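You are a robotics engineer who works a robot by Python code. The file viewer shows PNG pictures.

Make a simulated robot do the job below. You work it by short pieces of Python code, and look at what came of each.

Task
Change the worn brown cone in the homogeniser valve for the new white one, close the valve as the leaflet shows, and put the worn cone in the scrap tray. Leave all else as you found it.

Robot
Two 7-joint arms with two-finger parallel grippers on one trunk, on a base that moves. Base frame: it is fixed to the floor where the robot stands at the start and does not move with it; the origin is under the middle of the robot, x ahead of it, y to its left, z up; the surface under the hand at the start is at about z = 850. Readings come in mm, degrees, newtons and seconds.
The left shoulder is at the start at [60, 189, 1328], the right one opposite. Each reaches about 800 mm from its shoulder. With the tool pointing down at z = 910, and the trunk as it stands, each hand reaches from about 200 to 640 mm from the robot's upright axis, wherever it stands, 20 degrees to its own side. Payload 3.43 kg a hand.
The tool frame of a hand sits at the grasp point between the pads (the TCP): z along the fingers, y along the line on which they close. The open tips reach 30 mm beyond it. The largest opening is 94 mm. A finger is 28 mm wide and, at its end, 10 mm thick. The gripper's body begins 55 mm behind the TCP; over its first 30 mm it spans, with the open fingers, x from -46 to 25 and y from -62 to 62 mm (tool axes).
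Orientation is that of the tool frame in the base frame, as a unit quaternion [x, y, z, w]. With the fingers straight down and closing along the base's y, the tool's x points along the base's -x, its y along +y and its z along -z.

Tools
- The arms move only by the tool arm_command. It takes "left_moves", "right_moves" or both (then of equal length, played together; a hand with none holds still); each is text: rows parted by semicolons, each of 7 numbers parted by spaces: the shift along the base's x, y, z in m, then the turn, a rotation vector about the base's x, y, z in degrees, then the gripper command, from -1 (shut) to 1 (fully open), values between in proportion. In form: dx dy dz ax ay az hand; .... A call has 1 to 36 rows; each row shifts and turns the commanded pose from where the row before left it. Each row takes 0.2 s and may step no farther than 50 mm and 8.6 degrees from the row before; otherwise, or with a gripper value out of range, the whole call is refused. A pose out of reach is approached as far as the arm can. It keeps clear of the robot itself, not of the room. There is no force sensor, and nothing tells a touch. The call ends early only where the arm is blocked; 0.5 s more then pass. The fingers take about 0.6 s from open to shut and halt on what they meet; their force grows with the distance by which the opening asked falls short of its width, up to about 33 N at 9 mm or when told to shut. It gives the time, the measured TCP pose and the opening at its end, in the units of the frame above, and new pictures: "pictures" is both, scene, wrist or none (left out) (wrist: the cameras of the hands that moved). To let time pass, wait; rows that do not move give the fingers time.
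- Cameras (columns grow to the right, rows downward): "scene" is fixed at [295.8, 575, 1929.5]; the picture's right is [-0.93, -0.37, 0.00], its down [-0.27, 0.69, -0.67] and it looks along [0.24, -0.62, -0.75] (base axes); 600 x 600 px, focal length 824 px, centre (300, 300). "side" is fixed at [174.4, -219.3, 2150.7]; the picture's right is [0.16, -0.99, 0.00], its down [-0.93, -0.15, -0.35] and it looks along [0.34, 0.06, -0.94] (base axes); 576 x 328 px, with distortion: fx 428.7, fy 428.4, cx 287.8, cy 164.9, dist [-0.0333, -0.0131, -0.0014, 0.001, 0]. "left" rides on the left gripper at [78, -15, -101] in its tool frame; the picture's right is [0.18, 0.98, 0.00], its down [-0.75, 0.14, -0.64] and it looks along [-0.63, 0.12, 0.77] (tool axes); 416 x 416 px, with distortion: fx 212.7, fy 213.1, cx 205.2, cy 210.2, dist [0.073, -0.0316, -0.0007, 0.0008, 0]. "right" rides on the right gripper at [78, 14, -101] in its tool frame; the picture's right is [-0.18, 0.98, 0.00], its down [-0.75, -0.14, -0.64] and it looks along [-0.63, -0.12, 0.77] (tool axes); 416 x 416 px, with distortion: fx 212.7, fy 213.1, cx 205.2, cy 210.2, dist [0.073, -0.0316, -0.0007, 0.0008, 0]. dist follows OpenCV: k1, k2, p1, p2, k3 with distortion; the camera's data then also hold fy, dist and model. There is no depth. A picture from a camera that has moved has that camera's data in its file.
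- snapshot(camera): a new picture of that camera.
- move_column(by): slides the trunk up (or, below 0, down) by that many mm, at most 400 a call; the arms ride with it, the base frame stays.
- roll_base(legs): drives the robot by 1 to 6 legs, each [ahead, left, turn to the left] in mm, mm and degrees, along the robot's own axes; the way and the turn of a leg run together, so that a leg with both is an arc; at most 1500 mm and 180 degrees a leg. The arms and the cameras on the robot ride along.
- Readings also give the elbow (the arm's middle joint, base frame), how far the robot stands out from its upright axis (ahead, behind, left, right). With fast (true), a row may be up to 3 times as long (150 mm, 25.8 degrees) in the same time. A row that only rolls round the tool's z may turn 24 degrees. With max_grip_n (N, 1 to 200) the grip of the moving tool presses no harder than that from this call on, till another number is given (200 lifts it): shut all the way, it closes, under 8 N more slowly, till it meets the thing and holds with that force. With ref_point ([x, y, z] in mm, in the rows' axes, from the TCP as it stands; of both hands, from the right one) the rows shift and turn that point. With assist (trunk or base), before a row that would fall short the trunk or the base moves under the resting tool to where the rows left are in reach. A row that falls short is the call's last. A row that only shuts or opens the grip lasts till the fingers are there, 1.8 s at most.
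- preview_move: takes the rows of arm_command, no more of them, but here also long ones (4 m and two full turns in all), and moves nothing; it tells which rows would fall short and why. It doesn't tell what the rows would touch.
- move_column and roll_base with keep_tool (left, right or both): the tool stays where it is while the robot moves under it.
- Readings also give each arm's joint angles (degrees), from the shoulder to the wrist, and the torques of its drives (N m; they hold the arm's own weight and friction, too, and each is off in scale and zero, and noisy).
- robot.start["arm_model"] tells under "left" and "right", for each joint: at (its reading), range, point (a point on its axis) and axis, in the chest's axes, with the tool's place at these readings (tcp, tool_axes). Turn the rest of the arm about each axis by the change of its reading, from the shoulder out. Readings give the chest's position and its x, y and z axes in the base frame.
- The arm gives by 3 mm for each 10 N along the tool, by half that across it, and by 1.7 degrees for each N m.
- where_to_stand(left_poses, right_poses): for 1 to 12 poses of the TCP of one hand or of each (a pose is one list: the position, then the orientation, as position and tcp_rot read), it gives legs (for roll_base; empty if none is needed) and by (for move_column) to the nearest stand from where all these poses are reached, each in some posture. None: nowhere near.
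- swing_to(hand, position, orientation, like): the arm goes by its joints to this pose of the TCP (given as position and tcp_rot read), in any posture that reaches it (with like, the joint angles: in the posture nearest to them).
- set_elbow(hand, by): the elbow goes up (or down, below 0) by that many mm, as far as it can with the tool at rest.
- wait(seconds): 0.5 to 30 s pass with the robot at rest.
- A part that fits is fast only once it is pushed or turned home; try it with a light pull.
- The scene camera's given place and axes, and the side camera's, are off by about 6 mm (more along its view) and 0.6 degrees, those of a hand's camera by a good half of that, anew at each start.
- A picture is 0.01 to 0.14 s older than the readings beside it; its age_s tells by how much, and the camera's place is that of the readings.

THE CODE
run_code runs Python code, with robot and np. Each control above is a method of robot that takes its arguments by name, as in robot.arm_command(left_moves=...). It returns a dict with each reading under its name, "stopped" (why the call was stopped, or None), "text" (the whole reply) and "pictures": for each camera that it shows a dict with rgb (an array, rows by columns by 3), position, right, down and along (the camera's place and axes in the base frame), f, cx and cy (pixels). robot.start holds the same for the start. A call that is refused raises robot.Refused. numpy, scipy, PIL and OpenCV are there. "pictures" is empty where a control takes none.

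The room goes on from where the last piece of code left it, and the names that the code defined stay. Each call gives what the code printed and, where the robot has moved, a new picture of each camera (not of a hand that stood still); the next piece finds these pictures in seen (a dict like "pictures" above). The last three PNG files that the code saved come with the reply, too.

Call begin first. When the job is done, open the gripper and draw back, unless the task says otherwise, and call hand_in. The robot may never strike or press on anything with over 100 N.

Request:
begin()

```text
The code runs in /workdir/runs/start0.
t: 0.0
left_position: [405.7, 80.6, 1111.8]
left_tcp_rot: [0.0, 1.0, 0.0, 0.0]
left_finger_gap: 94.1
left_joint angles: [-17.2, 25.9, 23.7, 105.0, 0.0, 25.3, 17.2]
left_joint torques: [-0.91, -10.99, -8.53, -2.88, 0.16, 0.14, 0.03]
left_elbow: [262.5, 125.3, 1545.2]
right_position: [366.2, -305.4, 1155.5]
right_tcp_rot: [0.0, 1.0, 0.0, -0.001]
right_finger_gap: 94.4
right_joint angles: [21.1, 16.1, 21.6, 114.4, 0.0, 27.9, -21.1]
right_joint torques: [0.35, -9.39, -7.18, -2.95, -0.06, -0.08, -0.06]
right_elbow: [215.1, -247.2, 1586.5]
trunk travel left (down, up): [-900.0, 90.0]
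robot x, y, heading: [-0.3, -1.5, -0.1]
stands out: [456.0, 230.0, 270.0, 369.0]
chest position: [2.6, -1.0, 1326.2]
chest axes: [[1.0, 0.0, -0.0015], [0.0, 1.0, 0.0007], [0.0015, -0.0007, 1.0]]
at 0 s; pictures: scene, right, left, side
```

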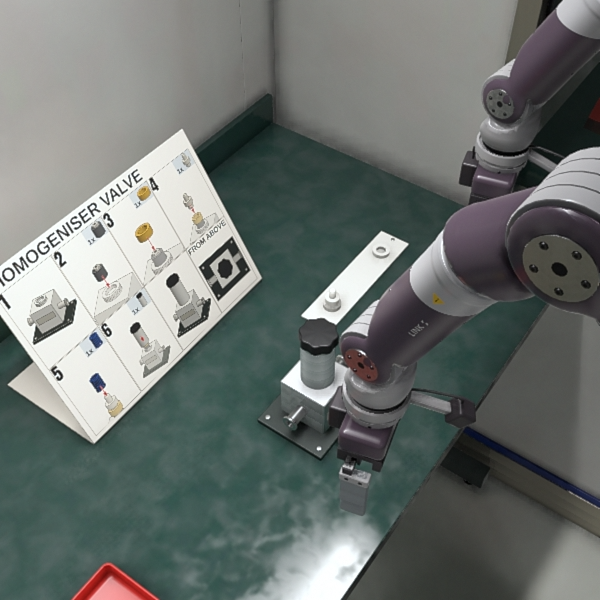

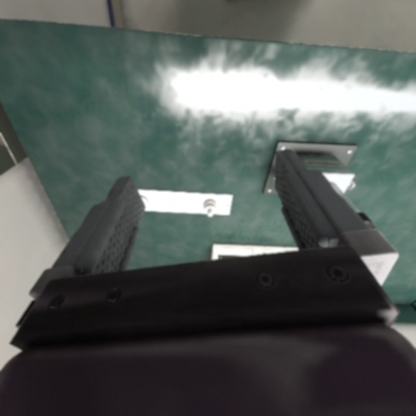

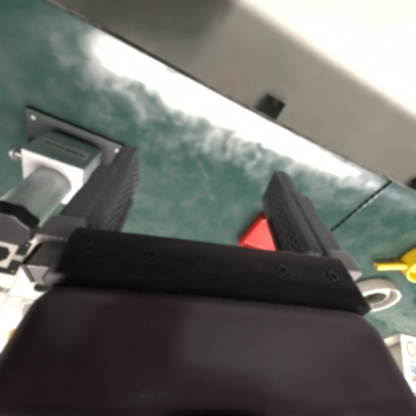

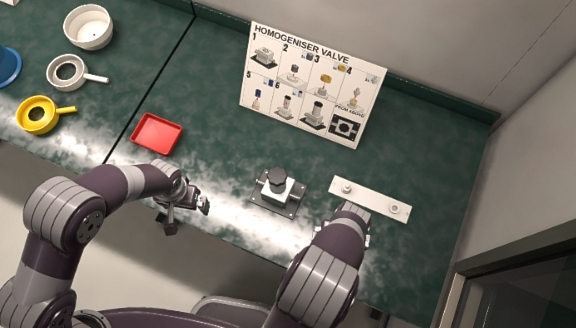

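```python
from PIL import Image
import cv2
S=robot.start
print(S.keys())
print(S['arm_model'])
for k,v in S['pictures'].items():
    print(k,{a:b for a,b in v.items() if a!='rgb'})
im=Image.fromarray(S['pictures']['scene']['rgb'])
im.crop((0,120,280,450)).resize((1120,1320),Image.LANCZOS).save('a.png')
im.crop((240,220,420,470)).resize((900,1250),Image.LANCZOS).save('b.png')
im=Image.fromarray(S['pictures']['side']['rgb'])
im.crop((220,10,430,240)).resize((1260,1380),Image.LANCZOS).save('c.png')
```

```text
dict_keys(['stopped', 'text', 't', 'left_position', 'left_tcp_rot', 'left_finger_gap', 'left_joint angles', 'left_joint torques', 'left_elbow', 'right_position', 'right_tcp_rot', 'right_finger_gap', 'right_joint angles', 'right_joint torques', 'right_elbow', 'trunk travel left (down, up)', 'robot x, y, heading', 'stands out', 'chest position', 'chest axes', 'pictures', 'arm_model'])
{'left': {'at': [-17.21, 25.93, 23.7, 104.99, -0.03, 25.34, 17.23], 'range': [[-129.0, 129.0], [-18.0, 155.0], [-26.0, 95.0], [2.0, 147.0], [-164.0, 164.0], [-115.0, 55.0], [-172.0, 172.0]], 'point': [[58.2, 189.7, -99.6], [58.0, 189.7, 0.4], [124.1, 169.3, 143.2], [261.0, 126.9, 219.9], [326.5, 106.6, 156.6], [402.0, 83.2, -9.4], [402.2, 83.2, -79.4]], 'axis': [[-0.0015, 0.0007, 1.0], [0.2958, 0.9552, -0.0002], [0.2958, 0.9552, -0.0002], [0.2958, 0.9552, -0.0002], [-0.4107, 0.1274, 0.9028], [0.2962, 0.9551, 0.0], [-0.0021, 0.0007, 1.0]], 'slides': [False, False, False, False, False, False, False], 'tcp': [402.5, 83.1, -214.4], 'tool_axes': [[-1.0, 0.0, -0.0021], [0.0, 1.0, -0.0007], [0.0021, -0.0007, -1.0]]}, 'right': {'at': [21.07, 16.06, 21.63, 114.37, 0.01, 27.92, -21.09], 'range': [[-129.0, 129.0], [-18.0, 155.0], [-26.0, 95.0], [2.0, 147.0], [-164.0, 164.0], [-115.0, 55.0], [-172.0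, 172.0]], 'point': [[58.2, -188.0, -99.4], [58.0, -187.9, 0.6], [98.8, -203.6, 153.3], [214.8, -248.3, 257.9], [281.3, -274.0, 197.8], [362.0, -305.1, 35.4], [362.1, -305.1, -34.6]], 'axis': [[0.0015, -0.0007, -1.0], [0.3596, 0.9331, -0.0001], [0.3596, 0.9331, -0.0001], [0.3596, 0.9331, -0.0001], [0.4385, -0.169, -0.8827], [0.3597, 0.9331, 0.0], [0.0018, -0.0007, -1.0]], 'slides': [False, False, False, False, False, False, False], 'tcp': [362.3, -305.2, -169.6], 'tool_axes': [[-1.0, -0.0001, -0.0018], [0.0, 1.0, -0.0007], [0.0018, -0.0007, -1.0]]}}
scene {'position': array([ 295.8,  575. , 1929.5]), 'right': array([-0.9306, -0.366 ,  0.    ]), 'down': array([-0.2729,  0.6939, -0.6664]), 'along': array([ 0.2439, -0.6201, -0.7456]), 'f': 824.2, 'cx': 300.0, 'cy': 300.0, 'age_s': 0.064}
right {'position': array([ 287.1, -292. , 1257.1]), 'right': array([0.184 , 0.9829, 0.    ]), 'down': array([ 0.7545, -0.1412,  0.6409]), 'along': array([ 0.63  , -0.1179, -0.7676]), 'f': 212.7, 'cx': 205.2, 'cy': 210.2, 'fy': 213.1, 'dist': array([ 0.073 , -0.0316, -0.0007,  0.0008,  0.    ]), 'model': 'radial', 'age_s': 0.031}
left {'position': array([ 327.9,   66.8, 1211.9]), 'right': array([-0.1852,  0.9827,  0.0019]), 'down': array([0.7536, 0.1408, 0.6421]), 'along': array([ 0.6308,  0.1204, -0.7666]), 'f': 212.7, 'cx': 205.2, 'cy': 210.2, 'fy': 213.1, 'dist': array([ 0.073 , -0.0316, -0.0007,  0.0008,  0.    ]), 'model': 'radial', 'age_s': 0.036}
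side {'position': array([ 174.4, -219.3, 2150.7]), 'right': array([ 0.1602, -0.9871,  0.    ]), 'down': array([-0.9261, -0.1503, -0.3461]), 'along': array([ 0.3416,  0.0555, -0.9382]), 'f': 428.7, 'cx': 287.8, 'cy': 164.9, 'fy': 428.4, 'dist': array([-0.0333, -0.0131, -0.0014,  0.001 ,  0.    ]), 'model': 'radial', 'age_s': 0.091}
at 0 s; pictures: a.png, b.png, c.png
```

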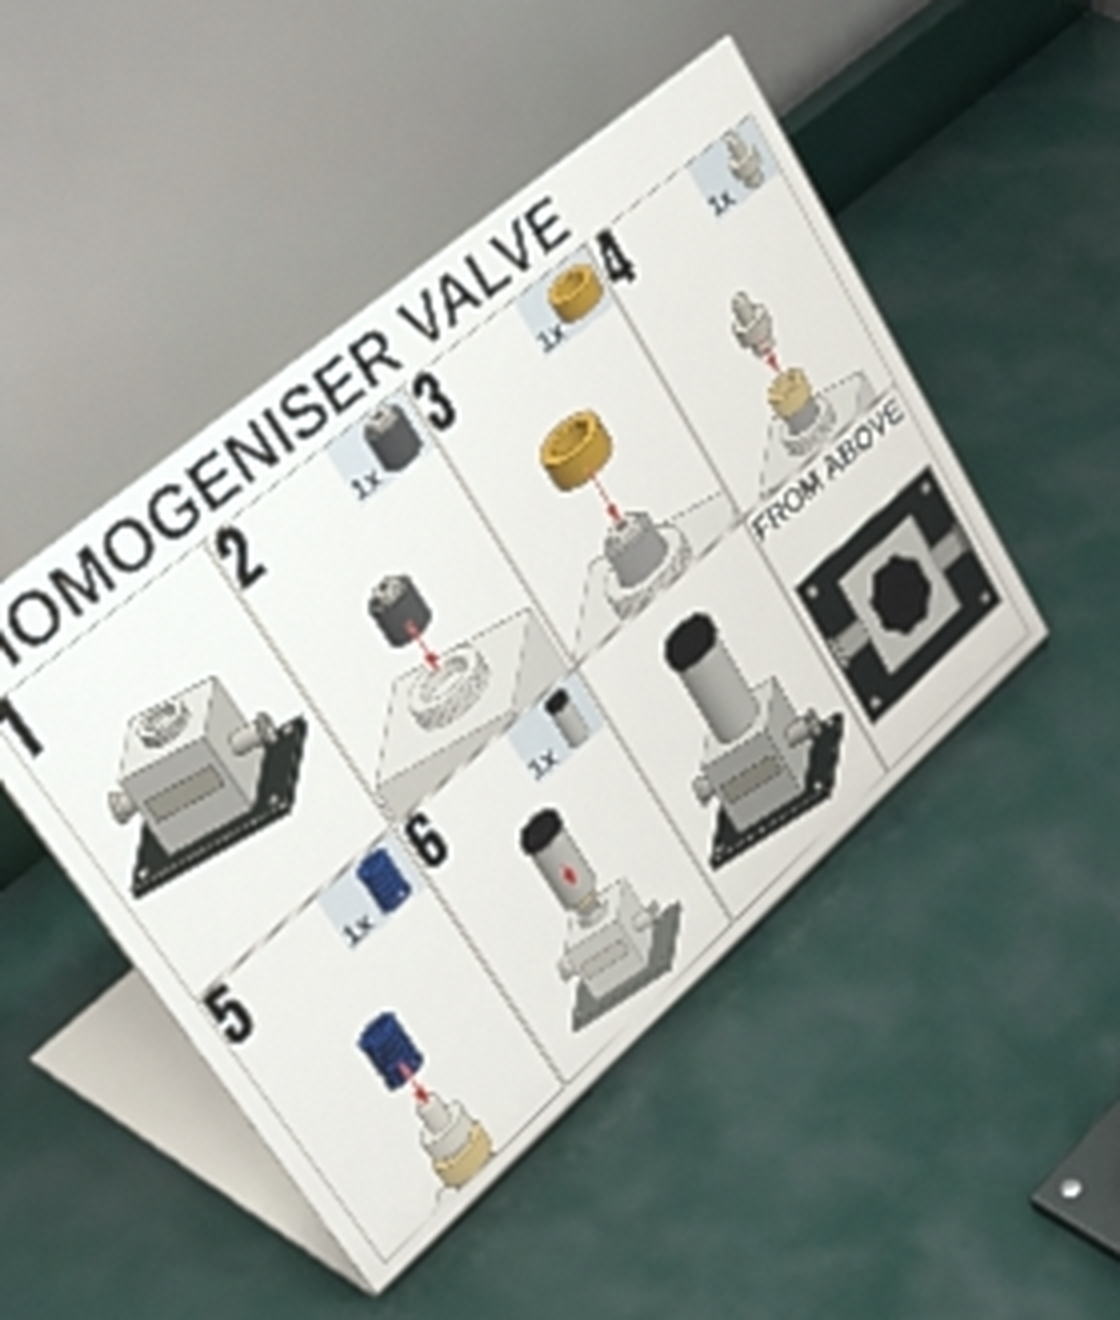

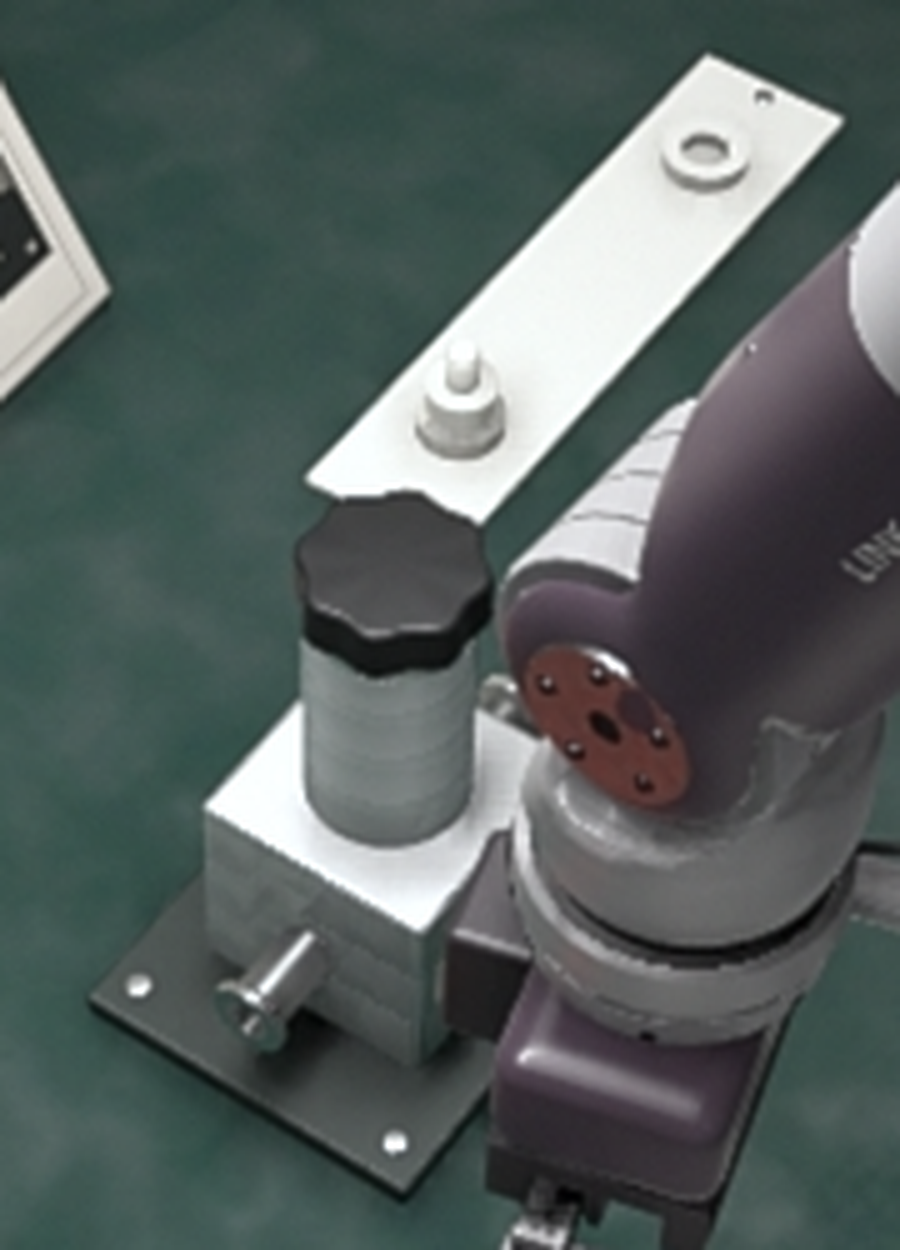

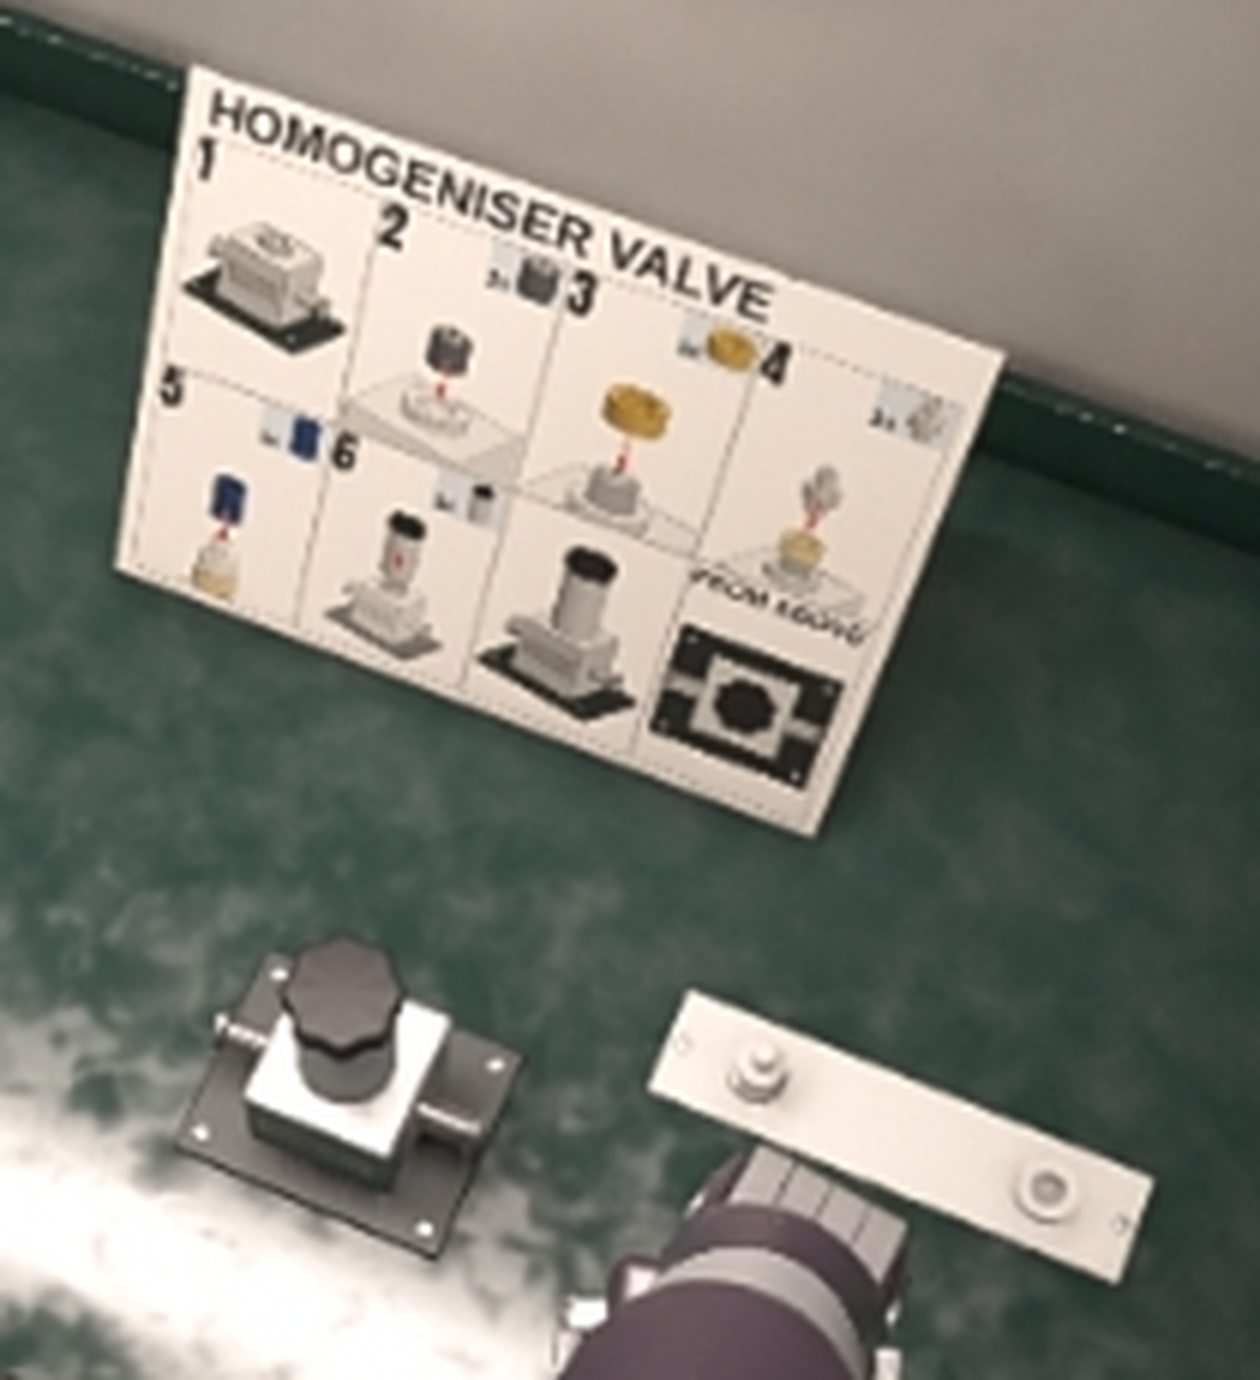

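```python
from scipy.spatial.transform import Rotation as R
np.set_printoptions(precision=1,suppress=True)
def K(c):
    return np.array([[c['f'],0,c['cx']],[0,c.get('fy',c['f']),c['cy']],[0,0,1.]])
def D(c): return np.array(c.get('dist',np.zeros(5)),float)
def Rc(c):
    M=np.array([c['right'],c['down'],c['along']],float)
    return M
def ray(c,uv):
    p=cv2.undistortPointsIter(np.array([[uv]],float),K(c),D(c),None,None,(3,50,1e-9))[0,0]
    d=Rc(c).T@np.array([p[0],p[1],1.]); return np.array(c['position'],float),d/np.linalg.norm(d)
def proj(c,P):
    P=np.atleast_2d(np.array(P,float)); Q=(P-c['position'])@Rc(c).T
    return cv2.projectPoints(Q,np.zeros(3),np.zeros(3),K(c),D(c))[0][:,0]
def onz(c,uv,z):
    o,d=ray(c,uv); return o+d*(z-o[2])/d[2]
def tri(*obs):
    A=np.zeros((3,3));b=np.zeros(3);rs=[]
    for c,uv in obs:
        o,d=ray(c,uv);M=np.eye(3)-np.outer(d,d);A+=M;b+=M@o;rs.append((o,M))
    p=np.linalg.solve(A,b); return p,np.array([np.linalg.norm(M@(p-o)) for o,M in rs])
def crop(c,box,s,name):
    im=Image.fromarray(c['rgb']).crop(box); im.resize((im.width*s,im.height*s),Image.BICUBIC).save(name)
P0=S['pictures']; sc=P0['scene']; sd=P0['side']
def b(x,y): return (240+x/5-.5,220+y/5-.5)
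def cc(x,y): return (220+x/6-.5,10+y/6-.5)
def a(x,y): return (x/4-.5,120+y/4-.5)
for n,u,v in [('knob',b(393,563),cc(342,992)),('blk FL',b(424,930),cc(247,1100)),('bolt BL',b(139,986),cc(279,973)),('bolt FL',b(395,1142),cc(201,1133)),
 ('conetop',b(462,348),cc(765,1055)),('nest2',b(705,150),cc(1048,1187)),('strip BL',b(305,481),cc(691,990)),('strip BR',b(708,54),cc(1153,1180)),('strip FR',b(845,120),cc(1119,1283)),
 ('leaf TR',a(728,36),cc(1005,354)),('leaf BR',a(1048,632),cc(816,838)),('leaf BL',a(375,1295),cc(114,568))]:
    print(n,tri((sc,u),(sd,v)))
for uv in [(148,113),(182,126),(169,156),(130,141),(156,134)]: print(onz(sd,uv,865))
```

```text
knob (array([ 546.3, -126.8, 1029.6]), array([2.2, 2.2]))
blk FL (array([517.8, -81.1, 924.7]), array([2.4, 2.4]))
bolt BL (array([610. , -76.9, 851.5]), array([3.2, 3.2]))
bolt FL (array([515.6, -52.5, 853.2]), array([3.2, 3.2]))
conetop (array([ 596.1, -335.7,  887.1]), array([1.1, 1.1]))
nest2 (array([ 557.6, -492.1,  853.6]), array([2.6, 2.6]))
strip BL (array([ 639.8, -296.3,  842.2]), array([2.4, 2.4]))
strip BR (array([ 572.8, -547.6,  847.6]), array([1.7, 1.7]))
strip FR (array([ 515. , -534.1,  845.9]), array([2.3, 2.3]))
leaf TR (array([ 884.6, -388.2, 1108.9]), array([1.1, 1.1]))
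leaf BR (array([ 737.6, -353. ,  845. ]), array([2.1, 2.1]))
leaf BL (array([840.2,  60.6, 843.6]), array([2.2, 2.2]))
[750.7 350.7 865. ]
[722.  225.2 865. ]
[611.1 240.7 865. ]
[641.8 381.5 865. ]
[679.9 303.2 865. ]
at 0 s; pictures: none, as the robot has not moved
```

```python
last=dict(S)
def pose(h,r=None):
    r=r or last
    return np.array(r[h+'_position'],float),R.from_quat(r[h+'_tcp_rot'])
DOWN=R.from_quat([0,1,0,0])
def ori(yaw=0,pitch=0,roll=0):
    # yaw about z; pitch>0 swings the fingers forward (away from robot)
    return R.from_euler('z',yaw,degrees=True)*R.from_euler('y',-pitch,degrees=True)*R.from_euler('x',roll,degrees=True)*DOWN
grip={'left':1.0,'right':1.0}
cmd={h:pose(h) for h in('left','right')}
def rows_to(p0,r0,p1,r1,g,step=30,astep=7,n=None):
    dp=np.array(p1,float)-p0; rv=(r1*r0.inv()).as_rotvec(degrees=True)
    n=n or int(max(1,np.ceil(np.linalg.norm(dp)/step),np.ceil(np.linalg.norm(rv)/astep)))
    return [list(dp/n/1000)+list(rv/n)+[g]]*n
def txt(rows): return '; '.join(' '.join('%.6f'%v for v in r) for r in rows)
def show(h,r=None):
    r=r or last;p,q=pose(h,r)
    e=(q*cmd[h][1].inv()).as_rotvec(degrees=True)
    print(h,'t',r['t'],'p',p,'err',p-cmd[h][0],'rerr',e,'gap',r[h+'_finger_gap'],'stop',r['stopped'])
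def upd(r):
    global last
    last=r; return r
def go(h,p=None,r=None,g=None,step=30,astep=7,pics='none',hold=0,**kw):
    p0,r0=cmd[h]
    p=p0 if p is None else np.array(p,float); r=r0 if r is None else r
    if g is not None: grip[h]=g
    rows=rows_to(p0,r0,p,r,grip[h],step,astep)+[[0]*6+[grip[h]]]*hold
    for i in range(0,len(rows),36):
        res=upd(robot.arm_command(**{h+'_moves':txt(rows[i:i+36])},pictures=pics if i+36>=len(rows) else 'none',**kw))
        if res['stopped']:
            print('STOPPED',res['text']); cmd[h]=pose(h); return res
    cmd[h]=(p,r); show(h); return res
def prev(h,p,r):
    p0,r0=cmd[h]
    print(robot.preview_move(**{h+'_moves':txt(rows_to(p0,r0,p,r,grip[h],100,20))})['text'])
print(onz(sc,(350,588),848),onz(sc,(545,315),848))
prev('right',[640,-260,1130],ori(-14,35))
prev('right',[596,-336,880],ori(-14,0))
prev('right',[546,-127,1100],ori(-14,0))
prev('left',[680,303,900],ori(0,0))
prev('left',[546,-127,960],ori(-14,0))
```

```text
[397.6 133.1 848. ] [ 242.  -447.3  848. ]
every row is in reach
right hand would fall short: row 4 (row 4: joint 6 at its end (1 is at the shoulder); short by 13.0 mm and 0.0 degrees; the last pose is in reach with the trunk moved by -50.0 mm; with assist the robot looks for a place from which the rows are in reach)
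every row is in reach
left hand would fall short: row 4, 5 (row 4: joint 6 at its end (1 is at the shoulder); short by 12.0 mm and 0.0 degrees; no clear posture reaches the last pose from here; it does with the base 100.0 mm ahead and 0.0 to the left and the trunk moved by -150.0; with assist the robot looks for a place from which the rows are in reach)
left hand would fall short: row 3 (row 3: joint 6 at its end (1 is at the shoulder); short by 23.0 mm and 1.0 degrees; no clear posture reaches the last pose from here; it does with the base 100.0 mm ahead and 0.0 to the left; it does with the tool turned by [-7.0, -29.0, 0.0] degrees about the base axes; with assist the robot looks for a place from which the rows are in reach)
at 0 s; pictures: scene, side
```

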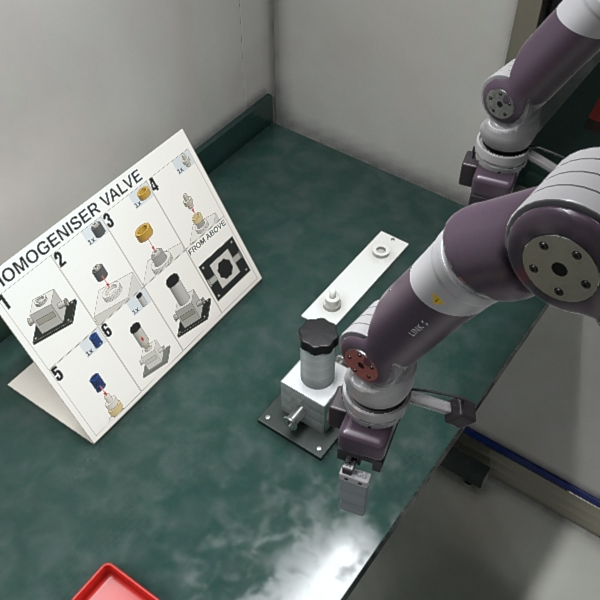

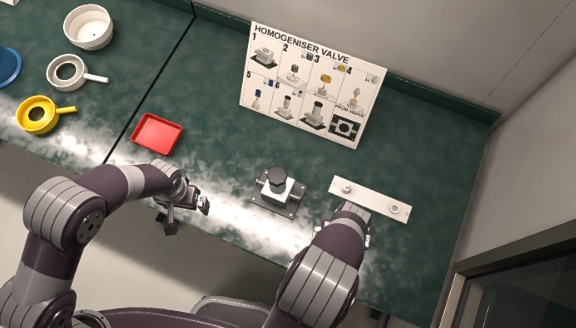

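```python
r=go('right',[660,-260,1120],ori(-14,35),pics='wrist')
c=r['pictures']['right']
Image.fromarray(c['rgb']).rotate(180).resize((1248,1248),Image.BICUBIC).save('a.png')
print(r['text'])
```

```text
right t 3.1 p [ 660.6 -261.8 1120.8] err [ 0.6 -1.8  0.8] rerr [0.  0.1 0.2] gap 94.4 stop None
t: 3.1
left_position: [405.8, 80.6, 1111.9]
left_tcp_rot: [0.0, 1.0, 0.001, -0.001]
left_finger_gap: 94.1
left_joint angles: [-17.3, 25.8, 23.7, 105.1, -0.1, 25.4, 17.4]
left_joint torques: [-0.71, -11.36, -8.49, -2.64, 0.11, 0.04, -0.01]
left_elbow: [261.1, 123.4, 1549.0]
right_position: [660.6, -261.8, 1120.8]
right_tcp_rot: [0.115, 0.947, -0.036, 0.298]
right_finger_gap: 94.4
right_joint angles: [5.2, 45.0, 24.7, 66.7, -29.4, 10.1, 36.3]
right_joint torques: [0.36, -16.07, -9.86, -4.56, -0.1, -0.62, -0.05]
right_elbow: [332.7, -215.5, 1461.3]
right joints allow a turn about the tool's z of: [150.0, -220.0]
trunk travel left (down, up): [-900.0, 90.0]
robot x, y, heading: [-0.3, -1.5, -0.1]
stands out: [701.0, 230.0, 270.0, 325.0]
chest position: [2.4, -0.6, 1327.4]
chest axes: [[1.0, 0.0, -0.0024], [0.0, 1.0, 0.0005], [0.0024, -0.0005, 1.0]]
at 3 s; pictures: scene, right, side, a.png
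```

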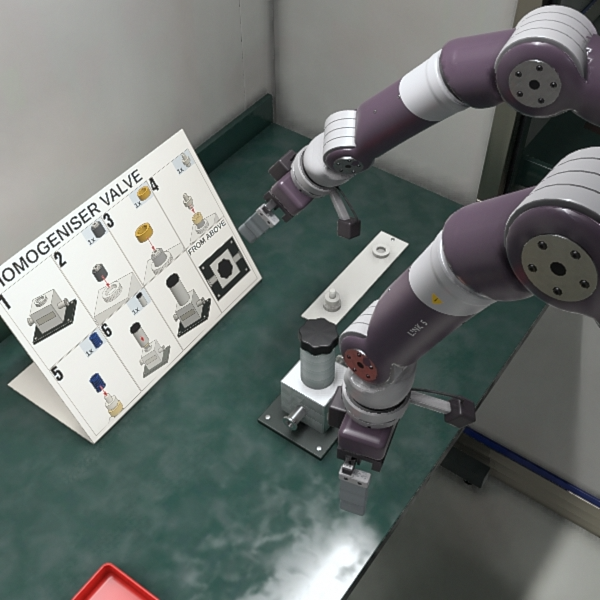

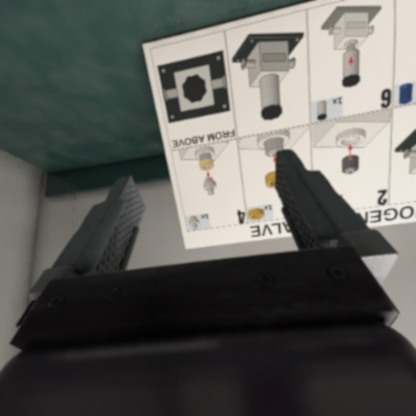

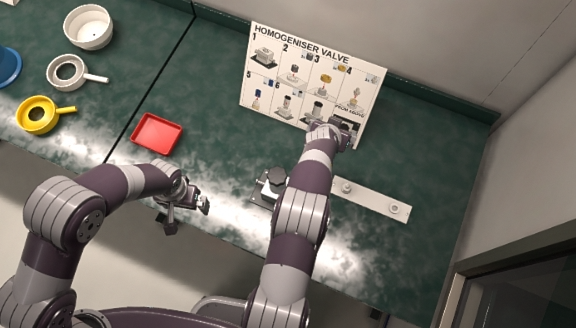

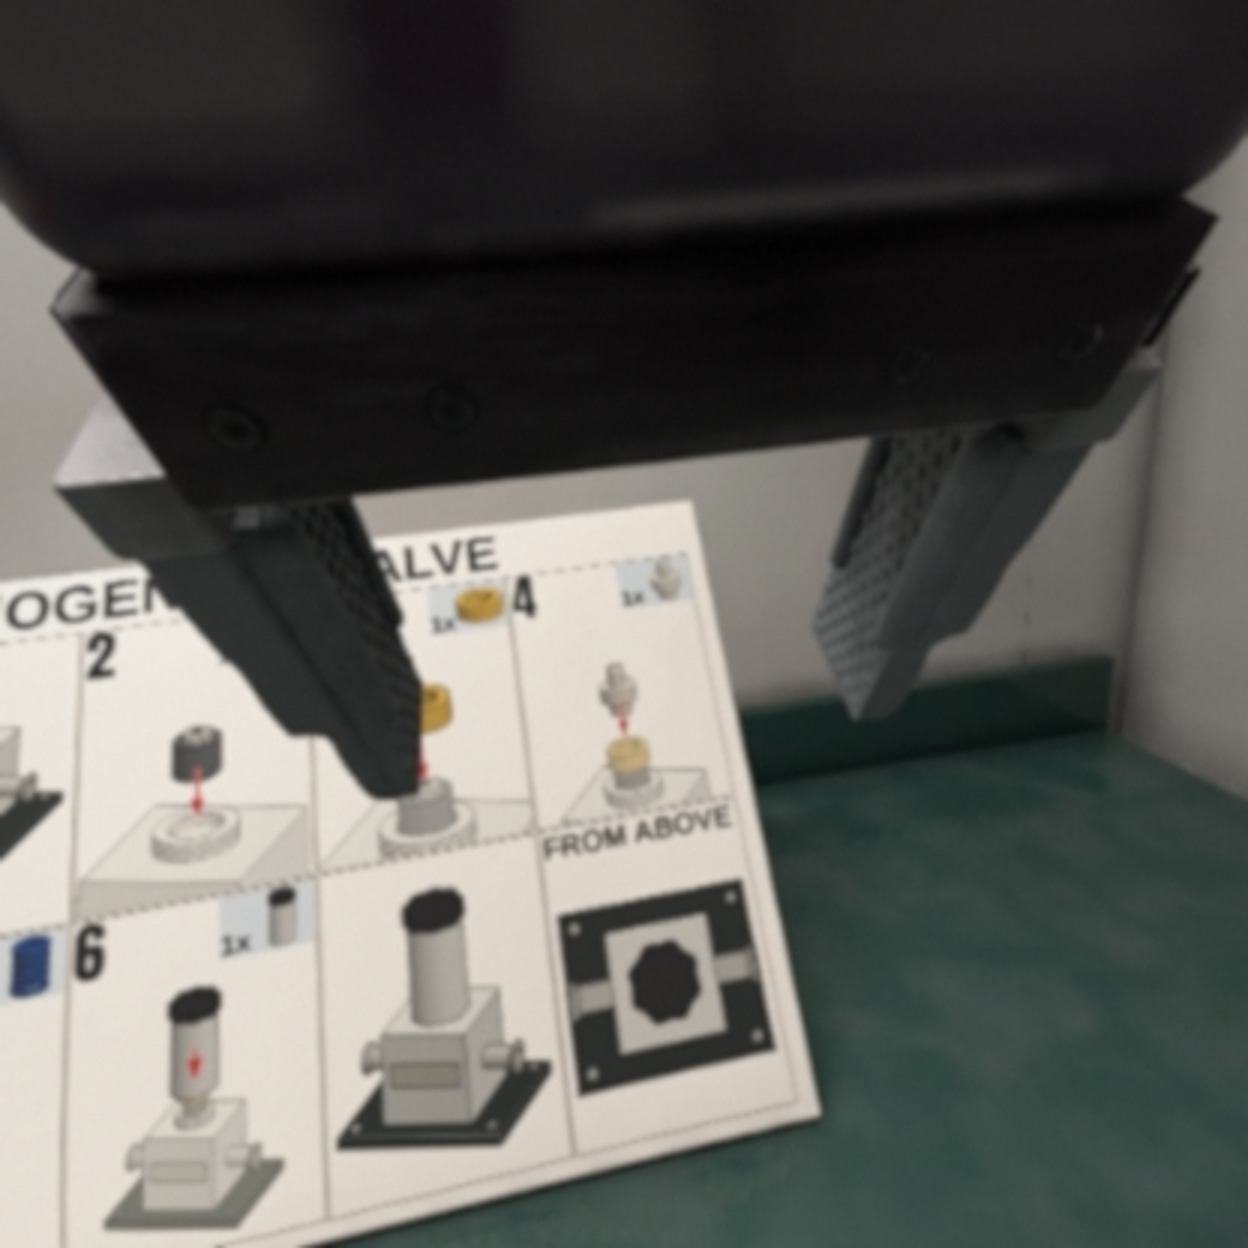

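```python
prev('right',[770,-290,1060],ori(-10,42))
prev('right',[780,-110,1060],ori(0,42))
```

```text
every row is in reach
right hand would fall short: row 3 (row 3: the arm is stretched; short by 8.0 mm and 0.0 degrees; the last pose is in reach with the trunk moved by -50.0 mm; with assist the robot looks for a place from which the rows are in reach)
at 3 s; pictures: scene, side
```

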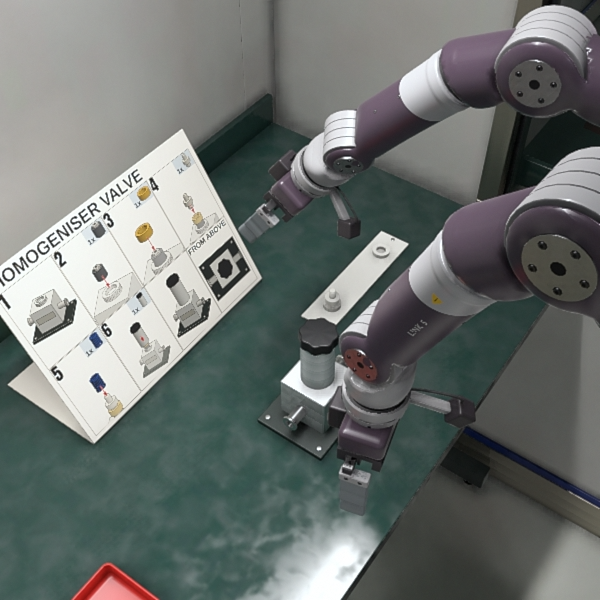

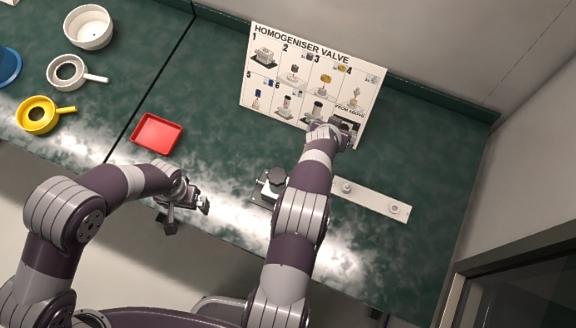

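```python
r=go('right',[770,-290,1065],ori(-10,42),pics='wrist')
Image.fromarray(r['pictures']['right']['rgb'][:270]).rotate(180).resize((1456,945),Image.BICUBIC).save('a.png')
r=go('right',[760,-130,1100],ori(0,36),pics='wrist')
Image.fromarray(r['pictures']['right']['rgb'][:270]).rotate(180).resize((1456,945),Image.BICUBIC).save('b.png')
```

```text
right t 5.3 p [ 771.  -291.2 1064.8] err [ 1.  -1.2 -0.2] rerr [-0.1 -0.1 -0.3] gap 94.4 stop None
right t 7.1 p [ 756.9 -127.2 1100.3] err [-3.1  2.8  0.3] rerr [ 0.3 -0.1 -0. ] gap 94.4 stop None
at 7 s; pictures: scene, right, side, a.png, b.png
```

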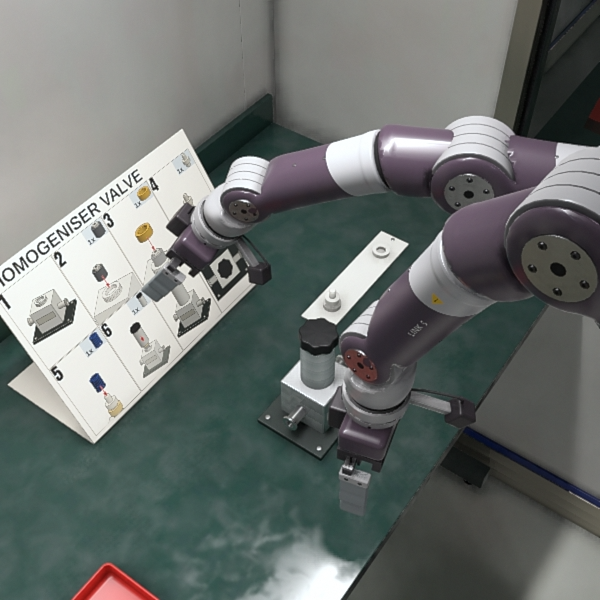

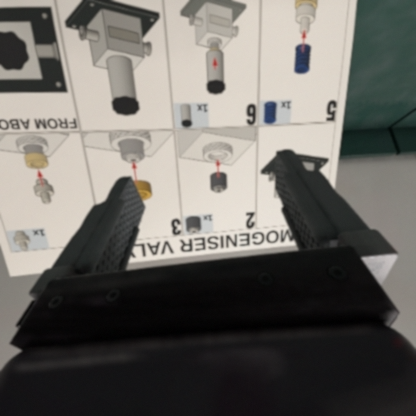

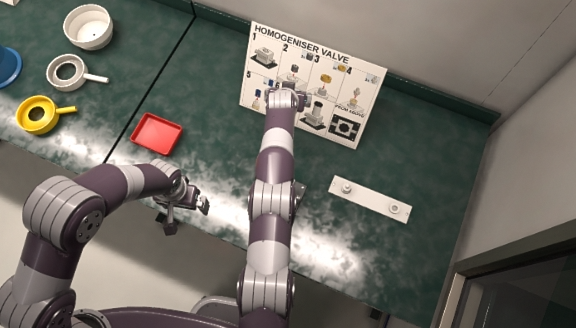

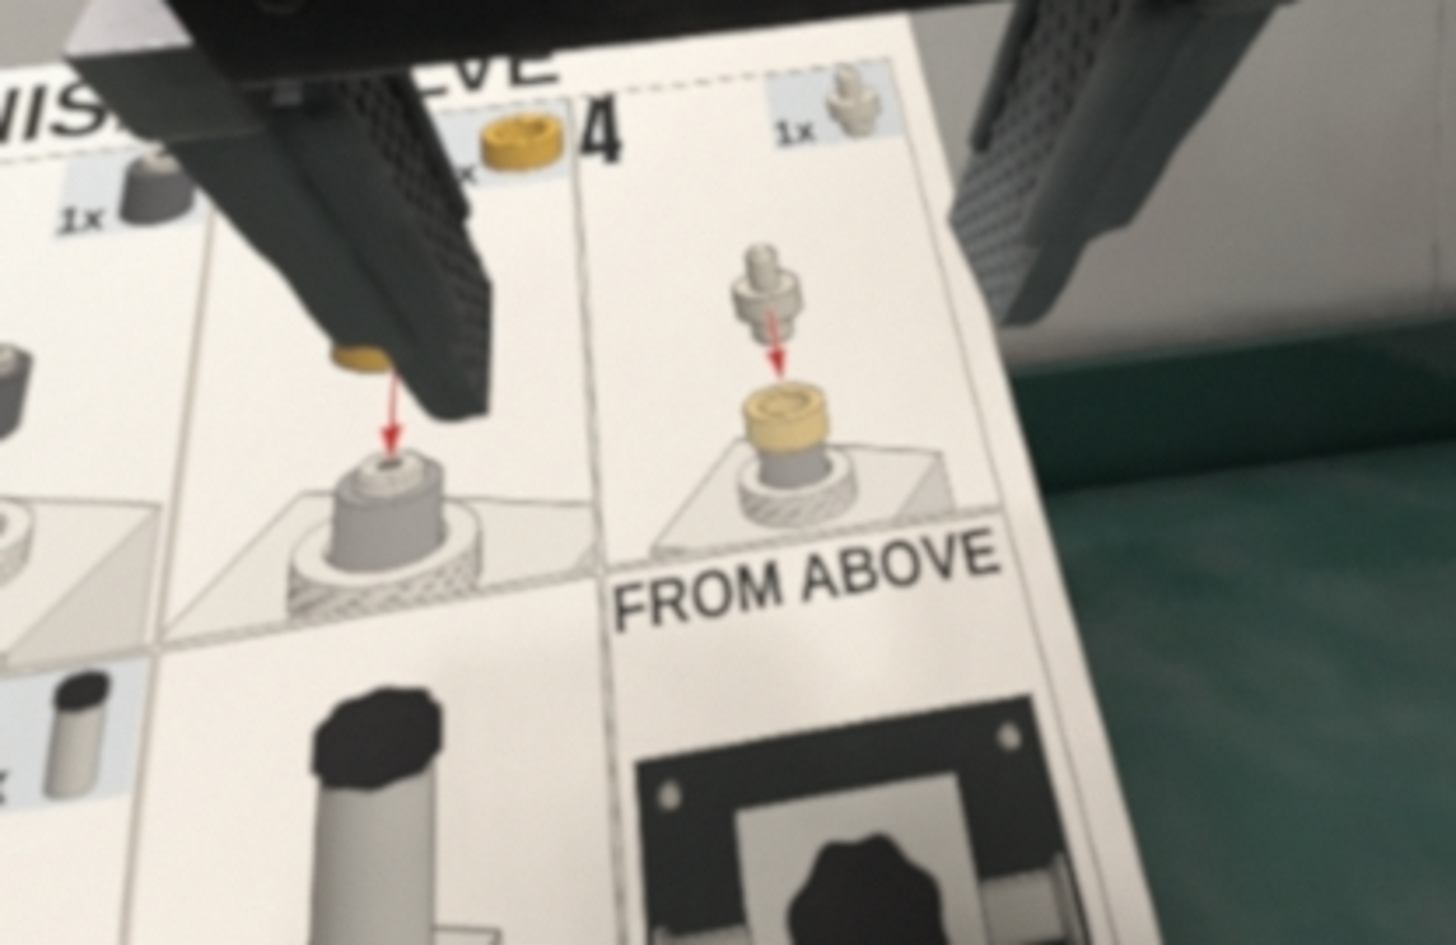

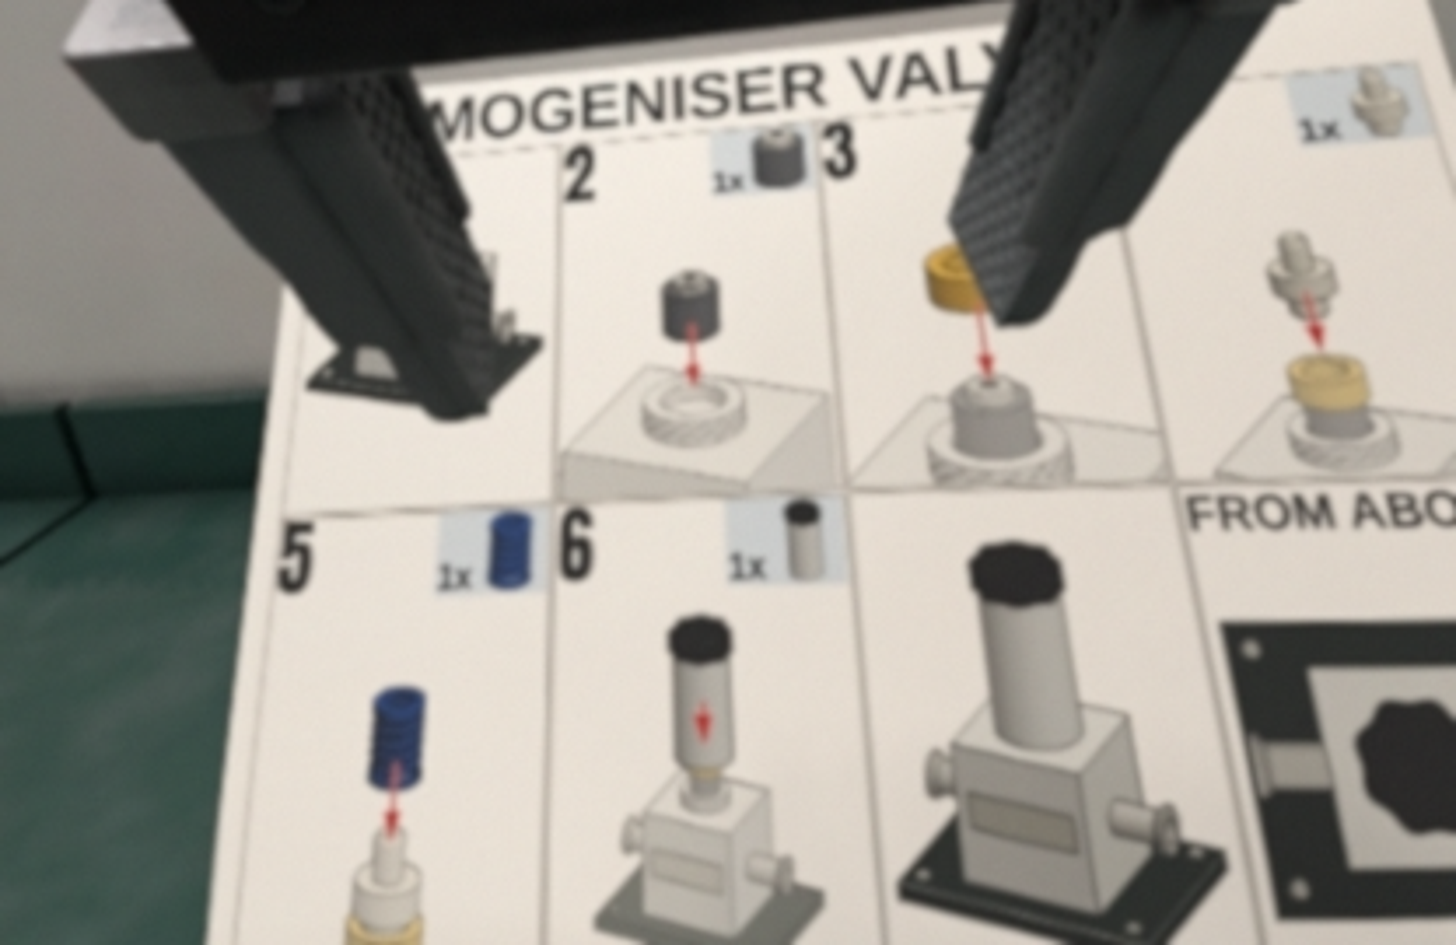

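```python
r=go('right',[520,-290,1130],ori(-14,0))
def PP(p,r): return list(p)+list(r.as_quat())
print(robot.where_to_stand(right_poses=[PP([546,-127,1140],ori(-14)),PP([546,-127,960],ori(-14)),PP([596,-336,880],ori(-14)),PP([558,-492,880],ori(-14))],left_poses=[PP([680,303,890],ori(0,10)),PP([546,-127,980],ori(-40)),PP([546,-127,1140],ori(-40))]))
print(robot.where_to_stand(right_poses=[PP([546,-127,1140],ori(-14)),PP([546,-127,960],ori(-14)),PP([596,-336,880],ori(-14)),PP([558,-492,880],ori(-14))]))
```

```text
right t 10.1 p [ 518.  -291.9 1130.7] err [-2.  -1.9  0.7] rerr [-0.1 -0.2 -0. ] gap 94.4 stop None
{'stopped': None, 'text': 'legs: [[225.0, 0.0, 0.0]]\nby: 0.0', 'legs': [[225.0, 0.0, 0.0]], 'by': 0.0, 'pictures': {}}
{'stopped': None, 'text': 'legs: [[150.0, -75.0, 0.0]]\nby: 0.0', 'legs': [[150.0, -75.0, 0.0]], 'by': 0.0, 'pictures': {}}
at 10 s; pictures: scene, right, side
```

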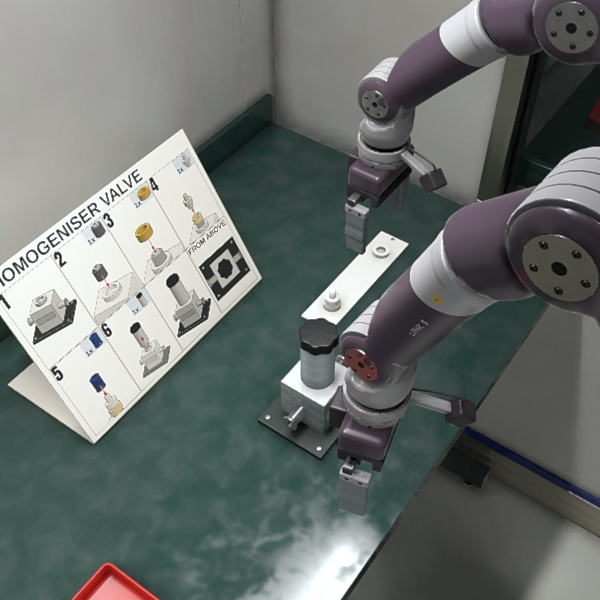

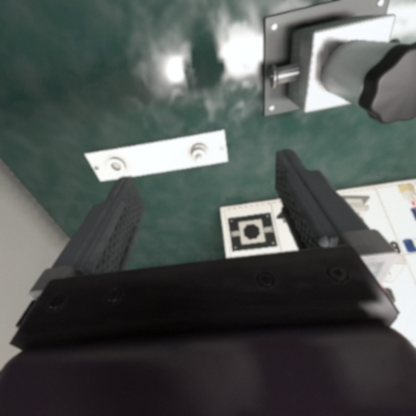

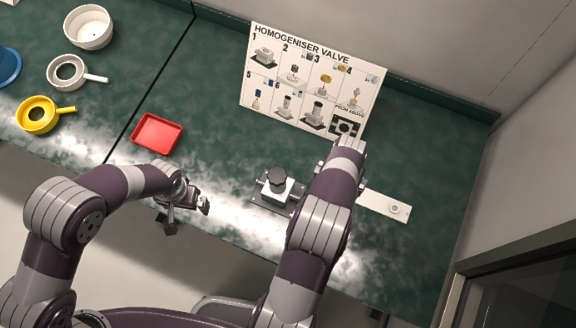

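```python
r=go('left',[400,120,1110],ori(0,-25),pics='wrist')
crop(r['pictures']['left'],(0,0,416,300),3,'a.png'); cL=r['pictures']['left']
for i in range(3): go('right')
for i in range(2):
    go('right',cmd['right'][0]+[0,0,5]);go('right',cmd['right'][0]-[0,0,5])
```

```text
left t 11.7 p [ 400.2  120.8 1108.6] err [ 0.2  0.8 -1.4] rerr [-0.1 -0.2  0. ] gap 94.1 stop None
right t 12.1 p [ 518.5 -291.6 1130.6] err [-1.5 -1.6  0.6] rerr [-0.1 -0.2 -0. ] gap 94.4 stop None
right t 12.3 p [ 518.1 -291.6 1130.8] err [-1.9 -1.6  0.8] rerr [-0.1 -0.2 -0. ] gap 94.4 stop None
right t 12.6 p [ 518.2 -291.7 1130.7] err [-1.8 -1.7  0.7] rerr [-0.1 -0.2 -0. ] gap 94.4 stop None
right t 13.2 p [ 517.5 -289.6 1135.4] err [-2.5  0.4  0.4] rerr [-0.1 -0.2 -0. ] gap 94.4 stop None
right t 13.7 p [ 518.3 -290.3 1129.7] err [-1.7 -0.3 -0.3] rerr [-0.1 -0.2 -0.1] gap 94.4 stop None
right t 14.3 p [ 518.2 -289.1 1135.4] err [-1.8  0.9  0.4] rerr [-0.1 -0.2 -0. ] gap 94.4 stop None
right t 15.0 p [ 518.4 -289.7 1130.1] err [-1.6  0.3  0.1] rerr [-0.1 -0.2 -0. ] gap 94.4 stop None
at 15 s; pictures: scene, left, side, a.png
```

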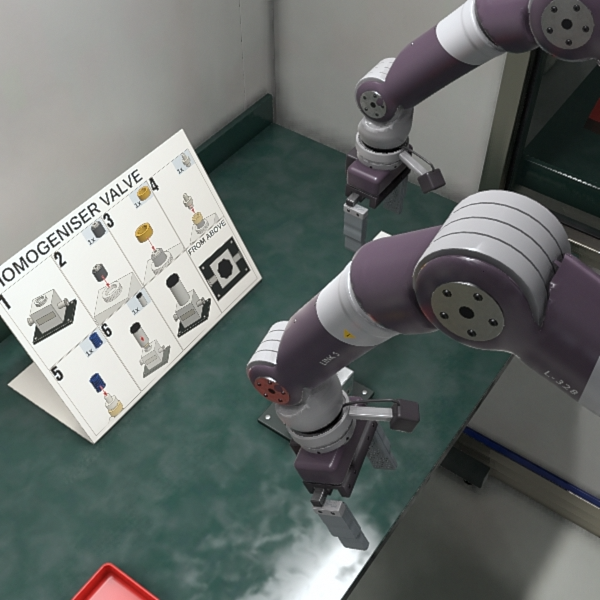

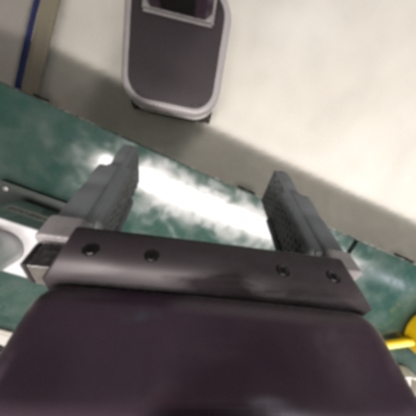

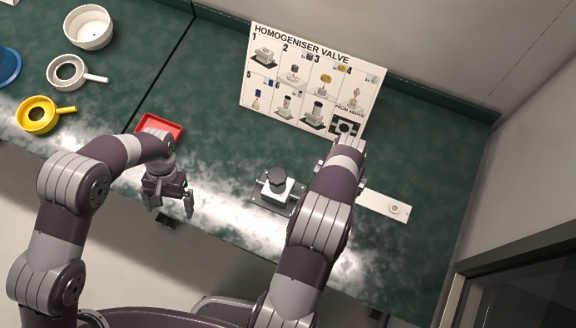

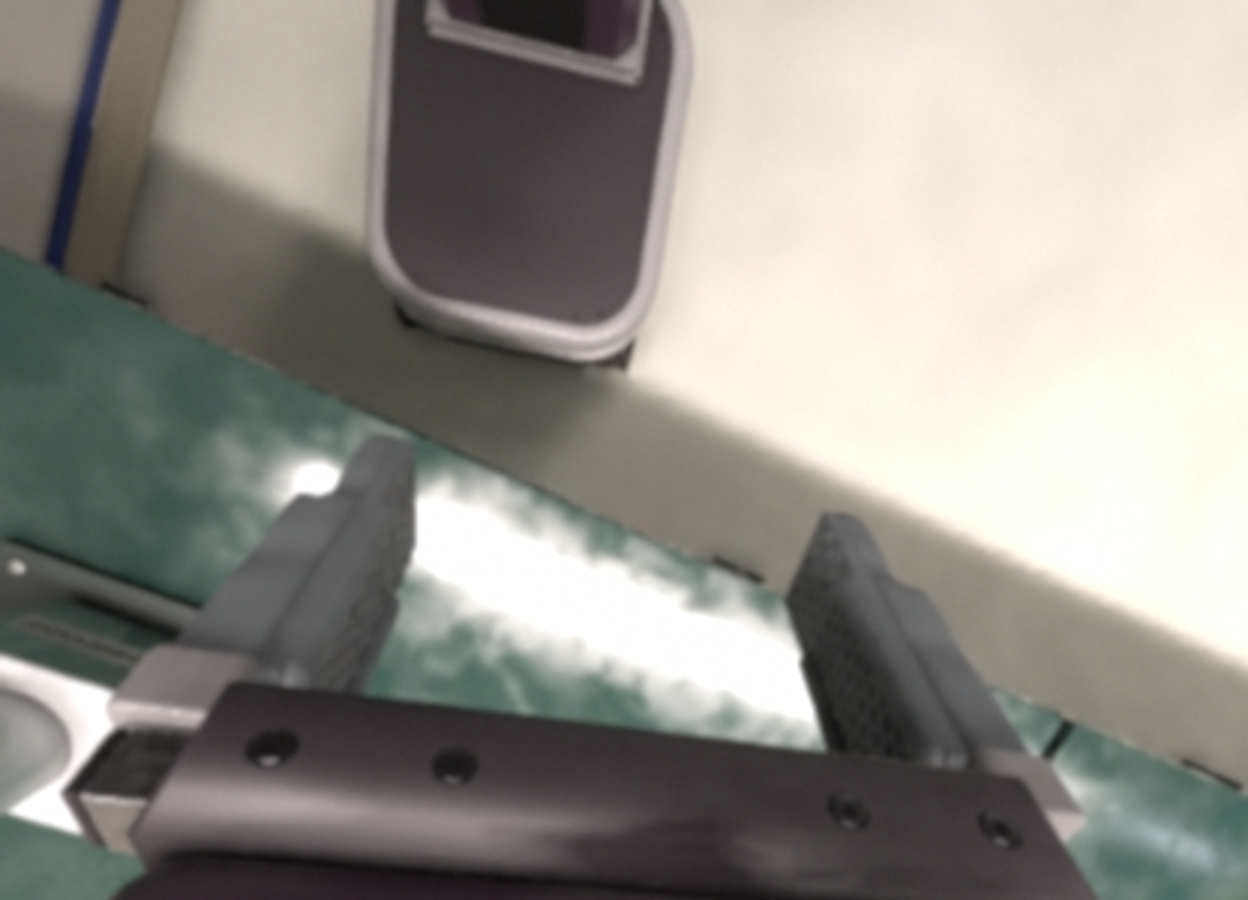

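```python
for n,uv,z in [('footL',(738/3,568/3),0),('footR',(123/3,293/3),0),('whL',(625/3,370/3),0),('whR',(403/3,322/3),0),('front',(510/3,335/3),300),('front',(510/3,335/3),200),('col',(435/3,25/3),300),('col',(637/3,72/3),300),('edge',(0,246/3),848),('edge',(600/3,515/3),848),('edge',(1240/3,790/3),848)]:
    print(n,onz(cL,uv,z))
print(tri((cL,(625/3,370/3)),(sd,(195,305))))
print(onz(sc,(478,480),0),onz(sd,(375,315),0),onz(sd,(168,228),0),onz(P0['left'],(270,105),0))
```

```text
footL [532.5 472.6   0. ]
footR [ 257.4 -632.6    0. ]
whL [216.5 188.9   0. ]
whR [ 212.6 -197.7    0. ]
front [240.3  12.1 300. ]
front [226.2   1.9 200. ]
col [ -62.  -109.8  300. ]
col [-66.6 126.5 300. ]
edge [ 325.7 -179.9  848. ]
edge [403.9 131.4 848. ]
edge [521.8 605.5 848. ]
(array([198.9, 205.9,  34.6]), array([29., 29.]))
[ 259.7 -610.7    0. ] [ 270.9 -623.9    0. ] [521.  455.4   0. ] [566.1 455.6   0. ]
at 15 s; pictures: none, as the robot has not moved
```

```python
go('right',[400,-290,1140],ori(0,0)); go('left',[380,160,1140],ori(0,0))
r=upd(robot.roll_base(legs=[[150,-30,0]])); print(r['text'])
cmd={h:pose(h) for h in('left','right')}
```

```text
right t 16.5 p [ 400.2 -287.7 1140.7] err [0.2 2.3 0.7] rerr [-0.1  0.  -0.1] gap 94.4 stop None
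left t 17.7 p [ 378.4  161.  1139.7] err [-1.6  1.  -0.3] rerr [-0.6 -0.2 -0.1] gap 94.1 stop None
t: 19.0
left_position: [536.6, 126.4, 1138.2]
left_tcp_rot: [0.003, 1.0, -0.001, 0.002]
left_finger_gap: 94.1
left_joint angles: [-5.0, 18.5, 22.9, 116.9, 0.5, 21.1, 4.5]
left_joint torques: [-0.83, -10.3, -7.45, -2.15, 0.14, 0.14, 0.01]
left_elbow: [394.0, 141.4, 1585.0]
right_position: [551.4, -322.6, 1138.9]
right_tcp_rot: [0.002, 1.0, 0.0, -0.001]
right_finger_gap: 94.4
right_joint angles: [16.5, 20.9, 24.5, 107.5, 0.0, 26.8, -16.5]
right_joint torques: [0.82, -11.43, -7.08, -2.15, -0.02, -0.05, -0.08]
right_elbow: [396.4, -274.7, 1571.8]
trunk travel left (down, up): [-910.0, 80.0]
robot x, y, heading: [151.0, -30.1, -0.3]
stands out: [453.0, 261.0, 258.0, 352.0]
chest position: [161.0, -32.2, 1338.3]
chest axes: [[1.0, -0.0047, -0.0073], [0.0047, 1.0, 0.0016], [0.0072, -0.0016, 1.0]]
at 19 s; pictures: scene, right, left, side
```

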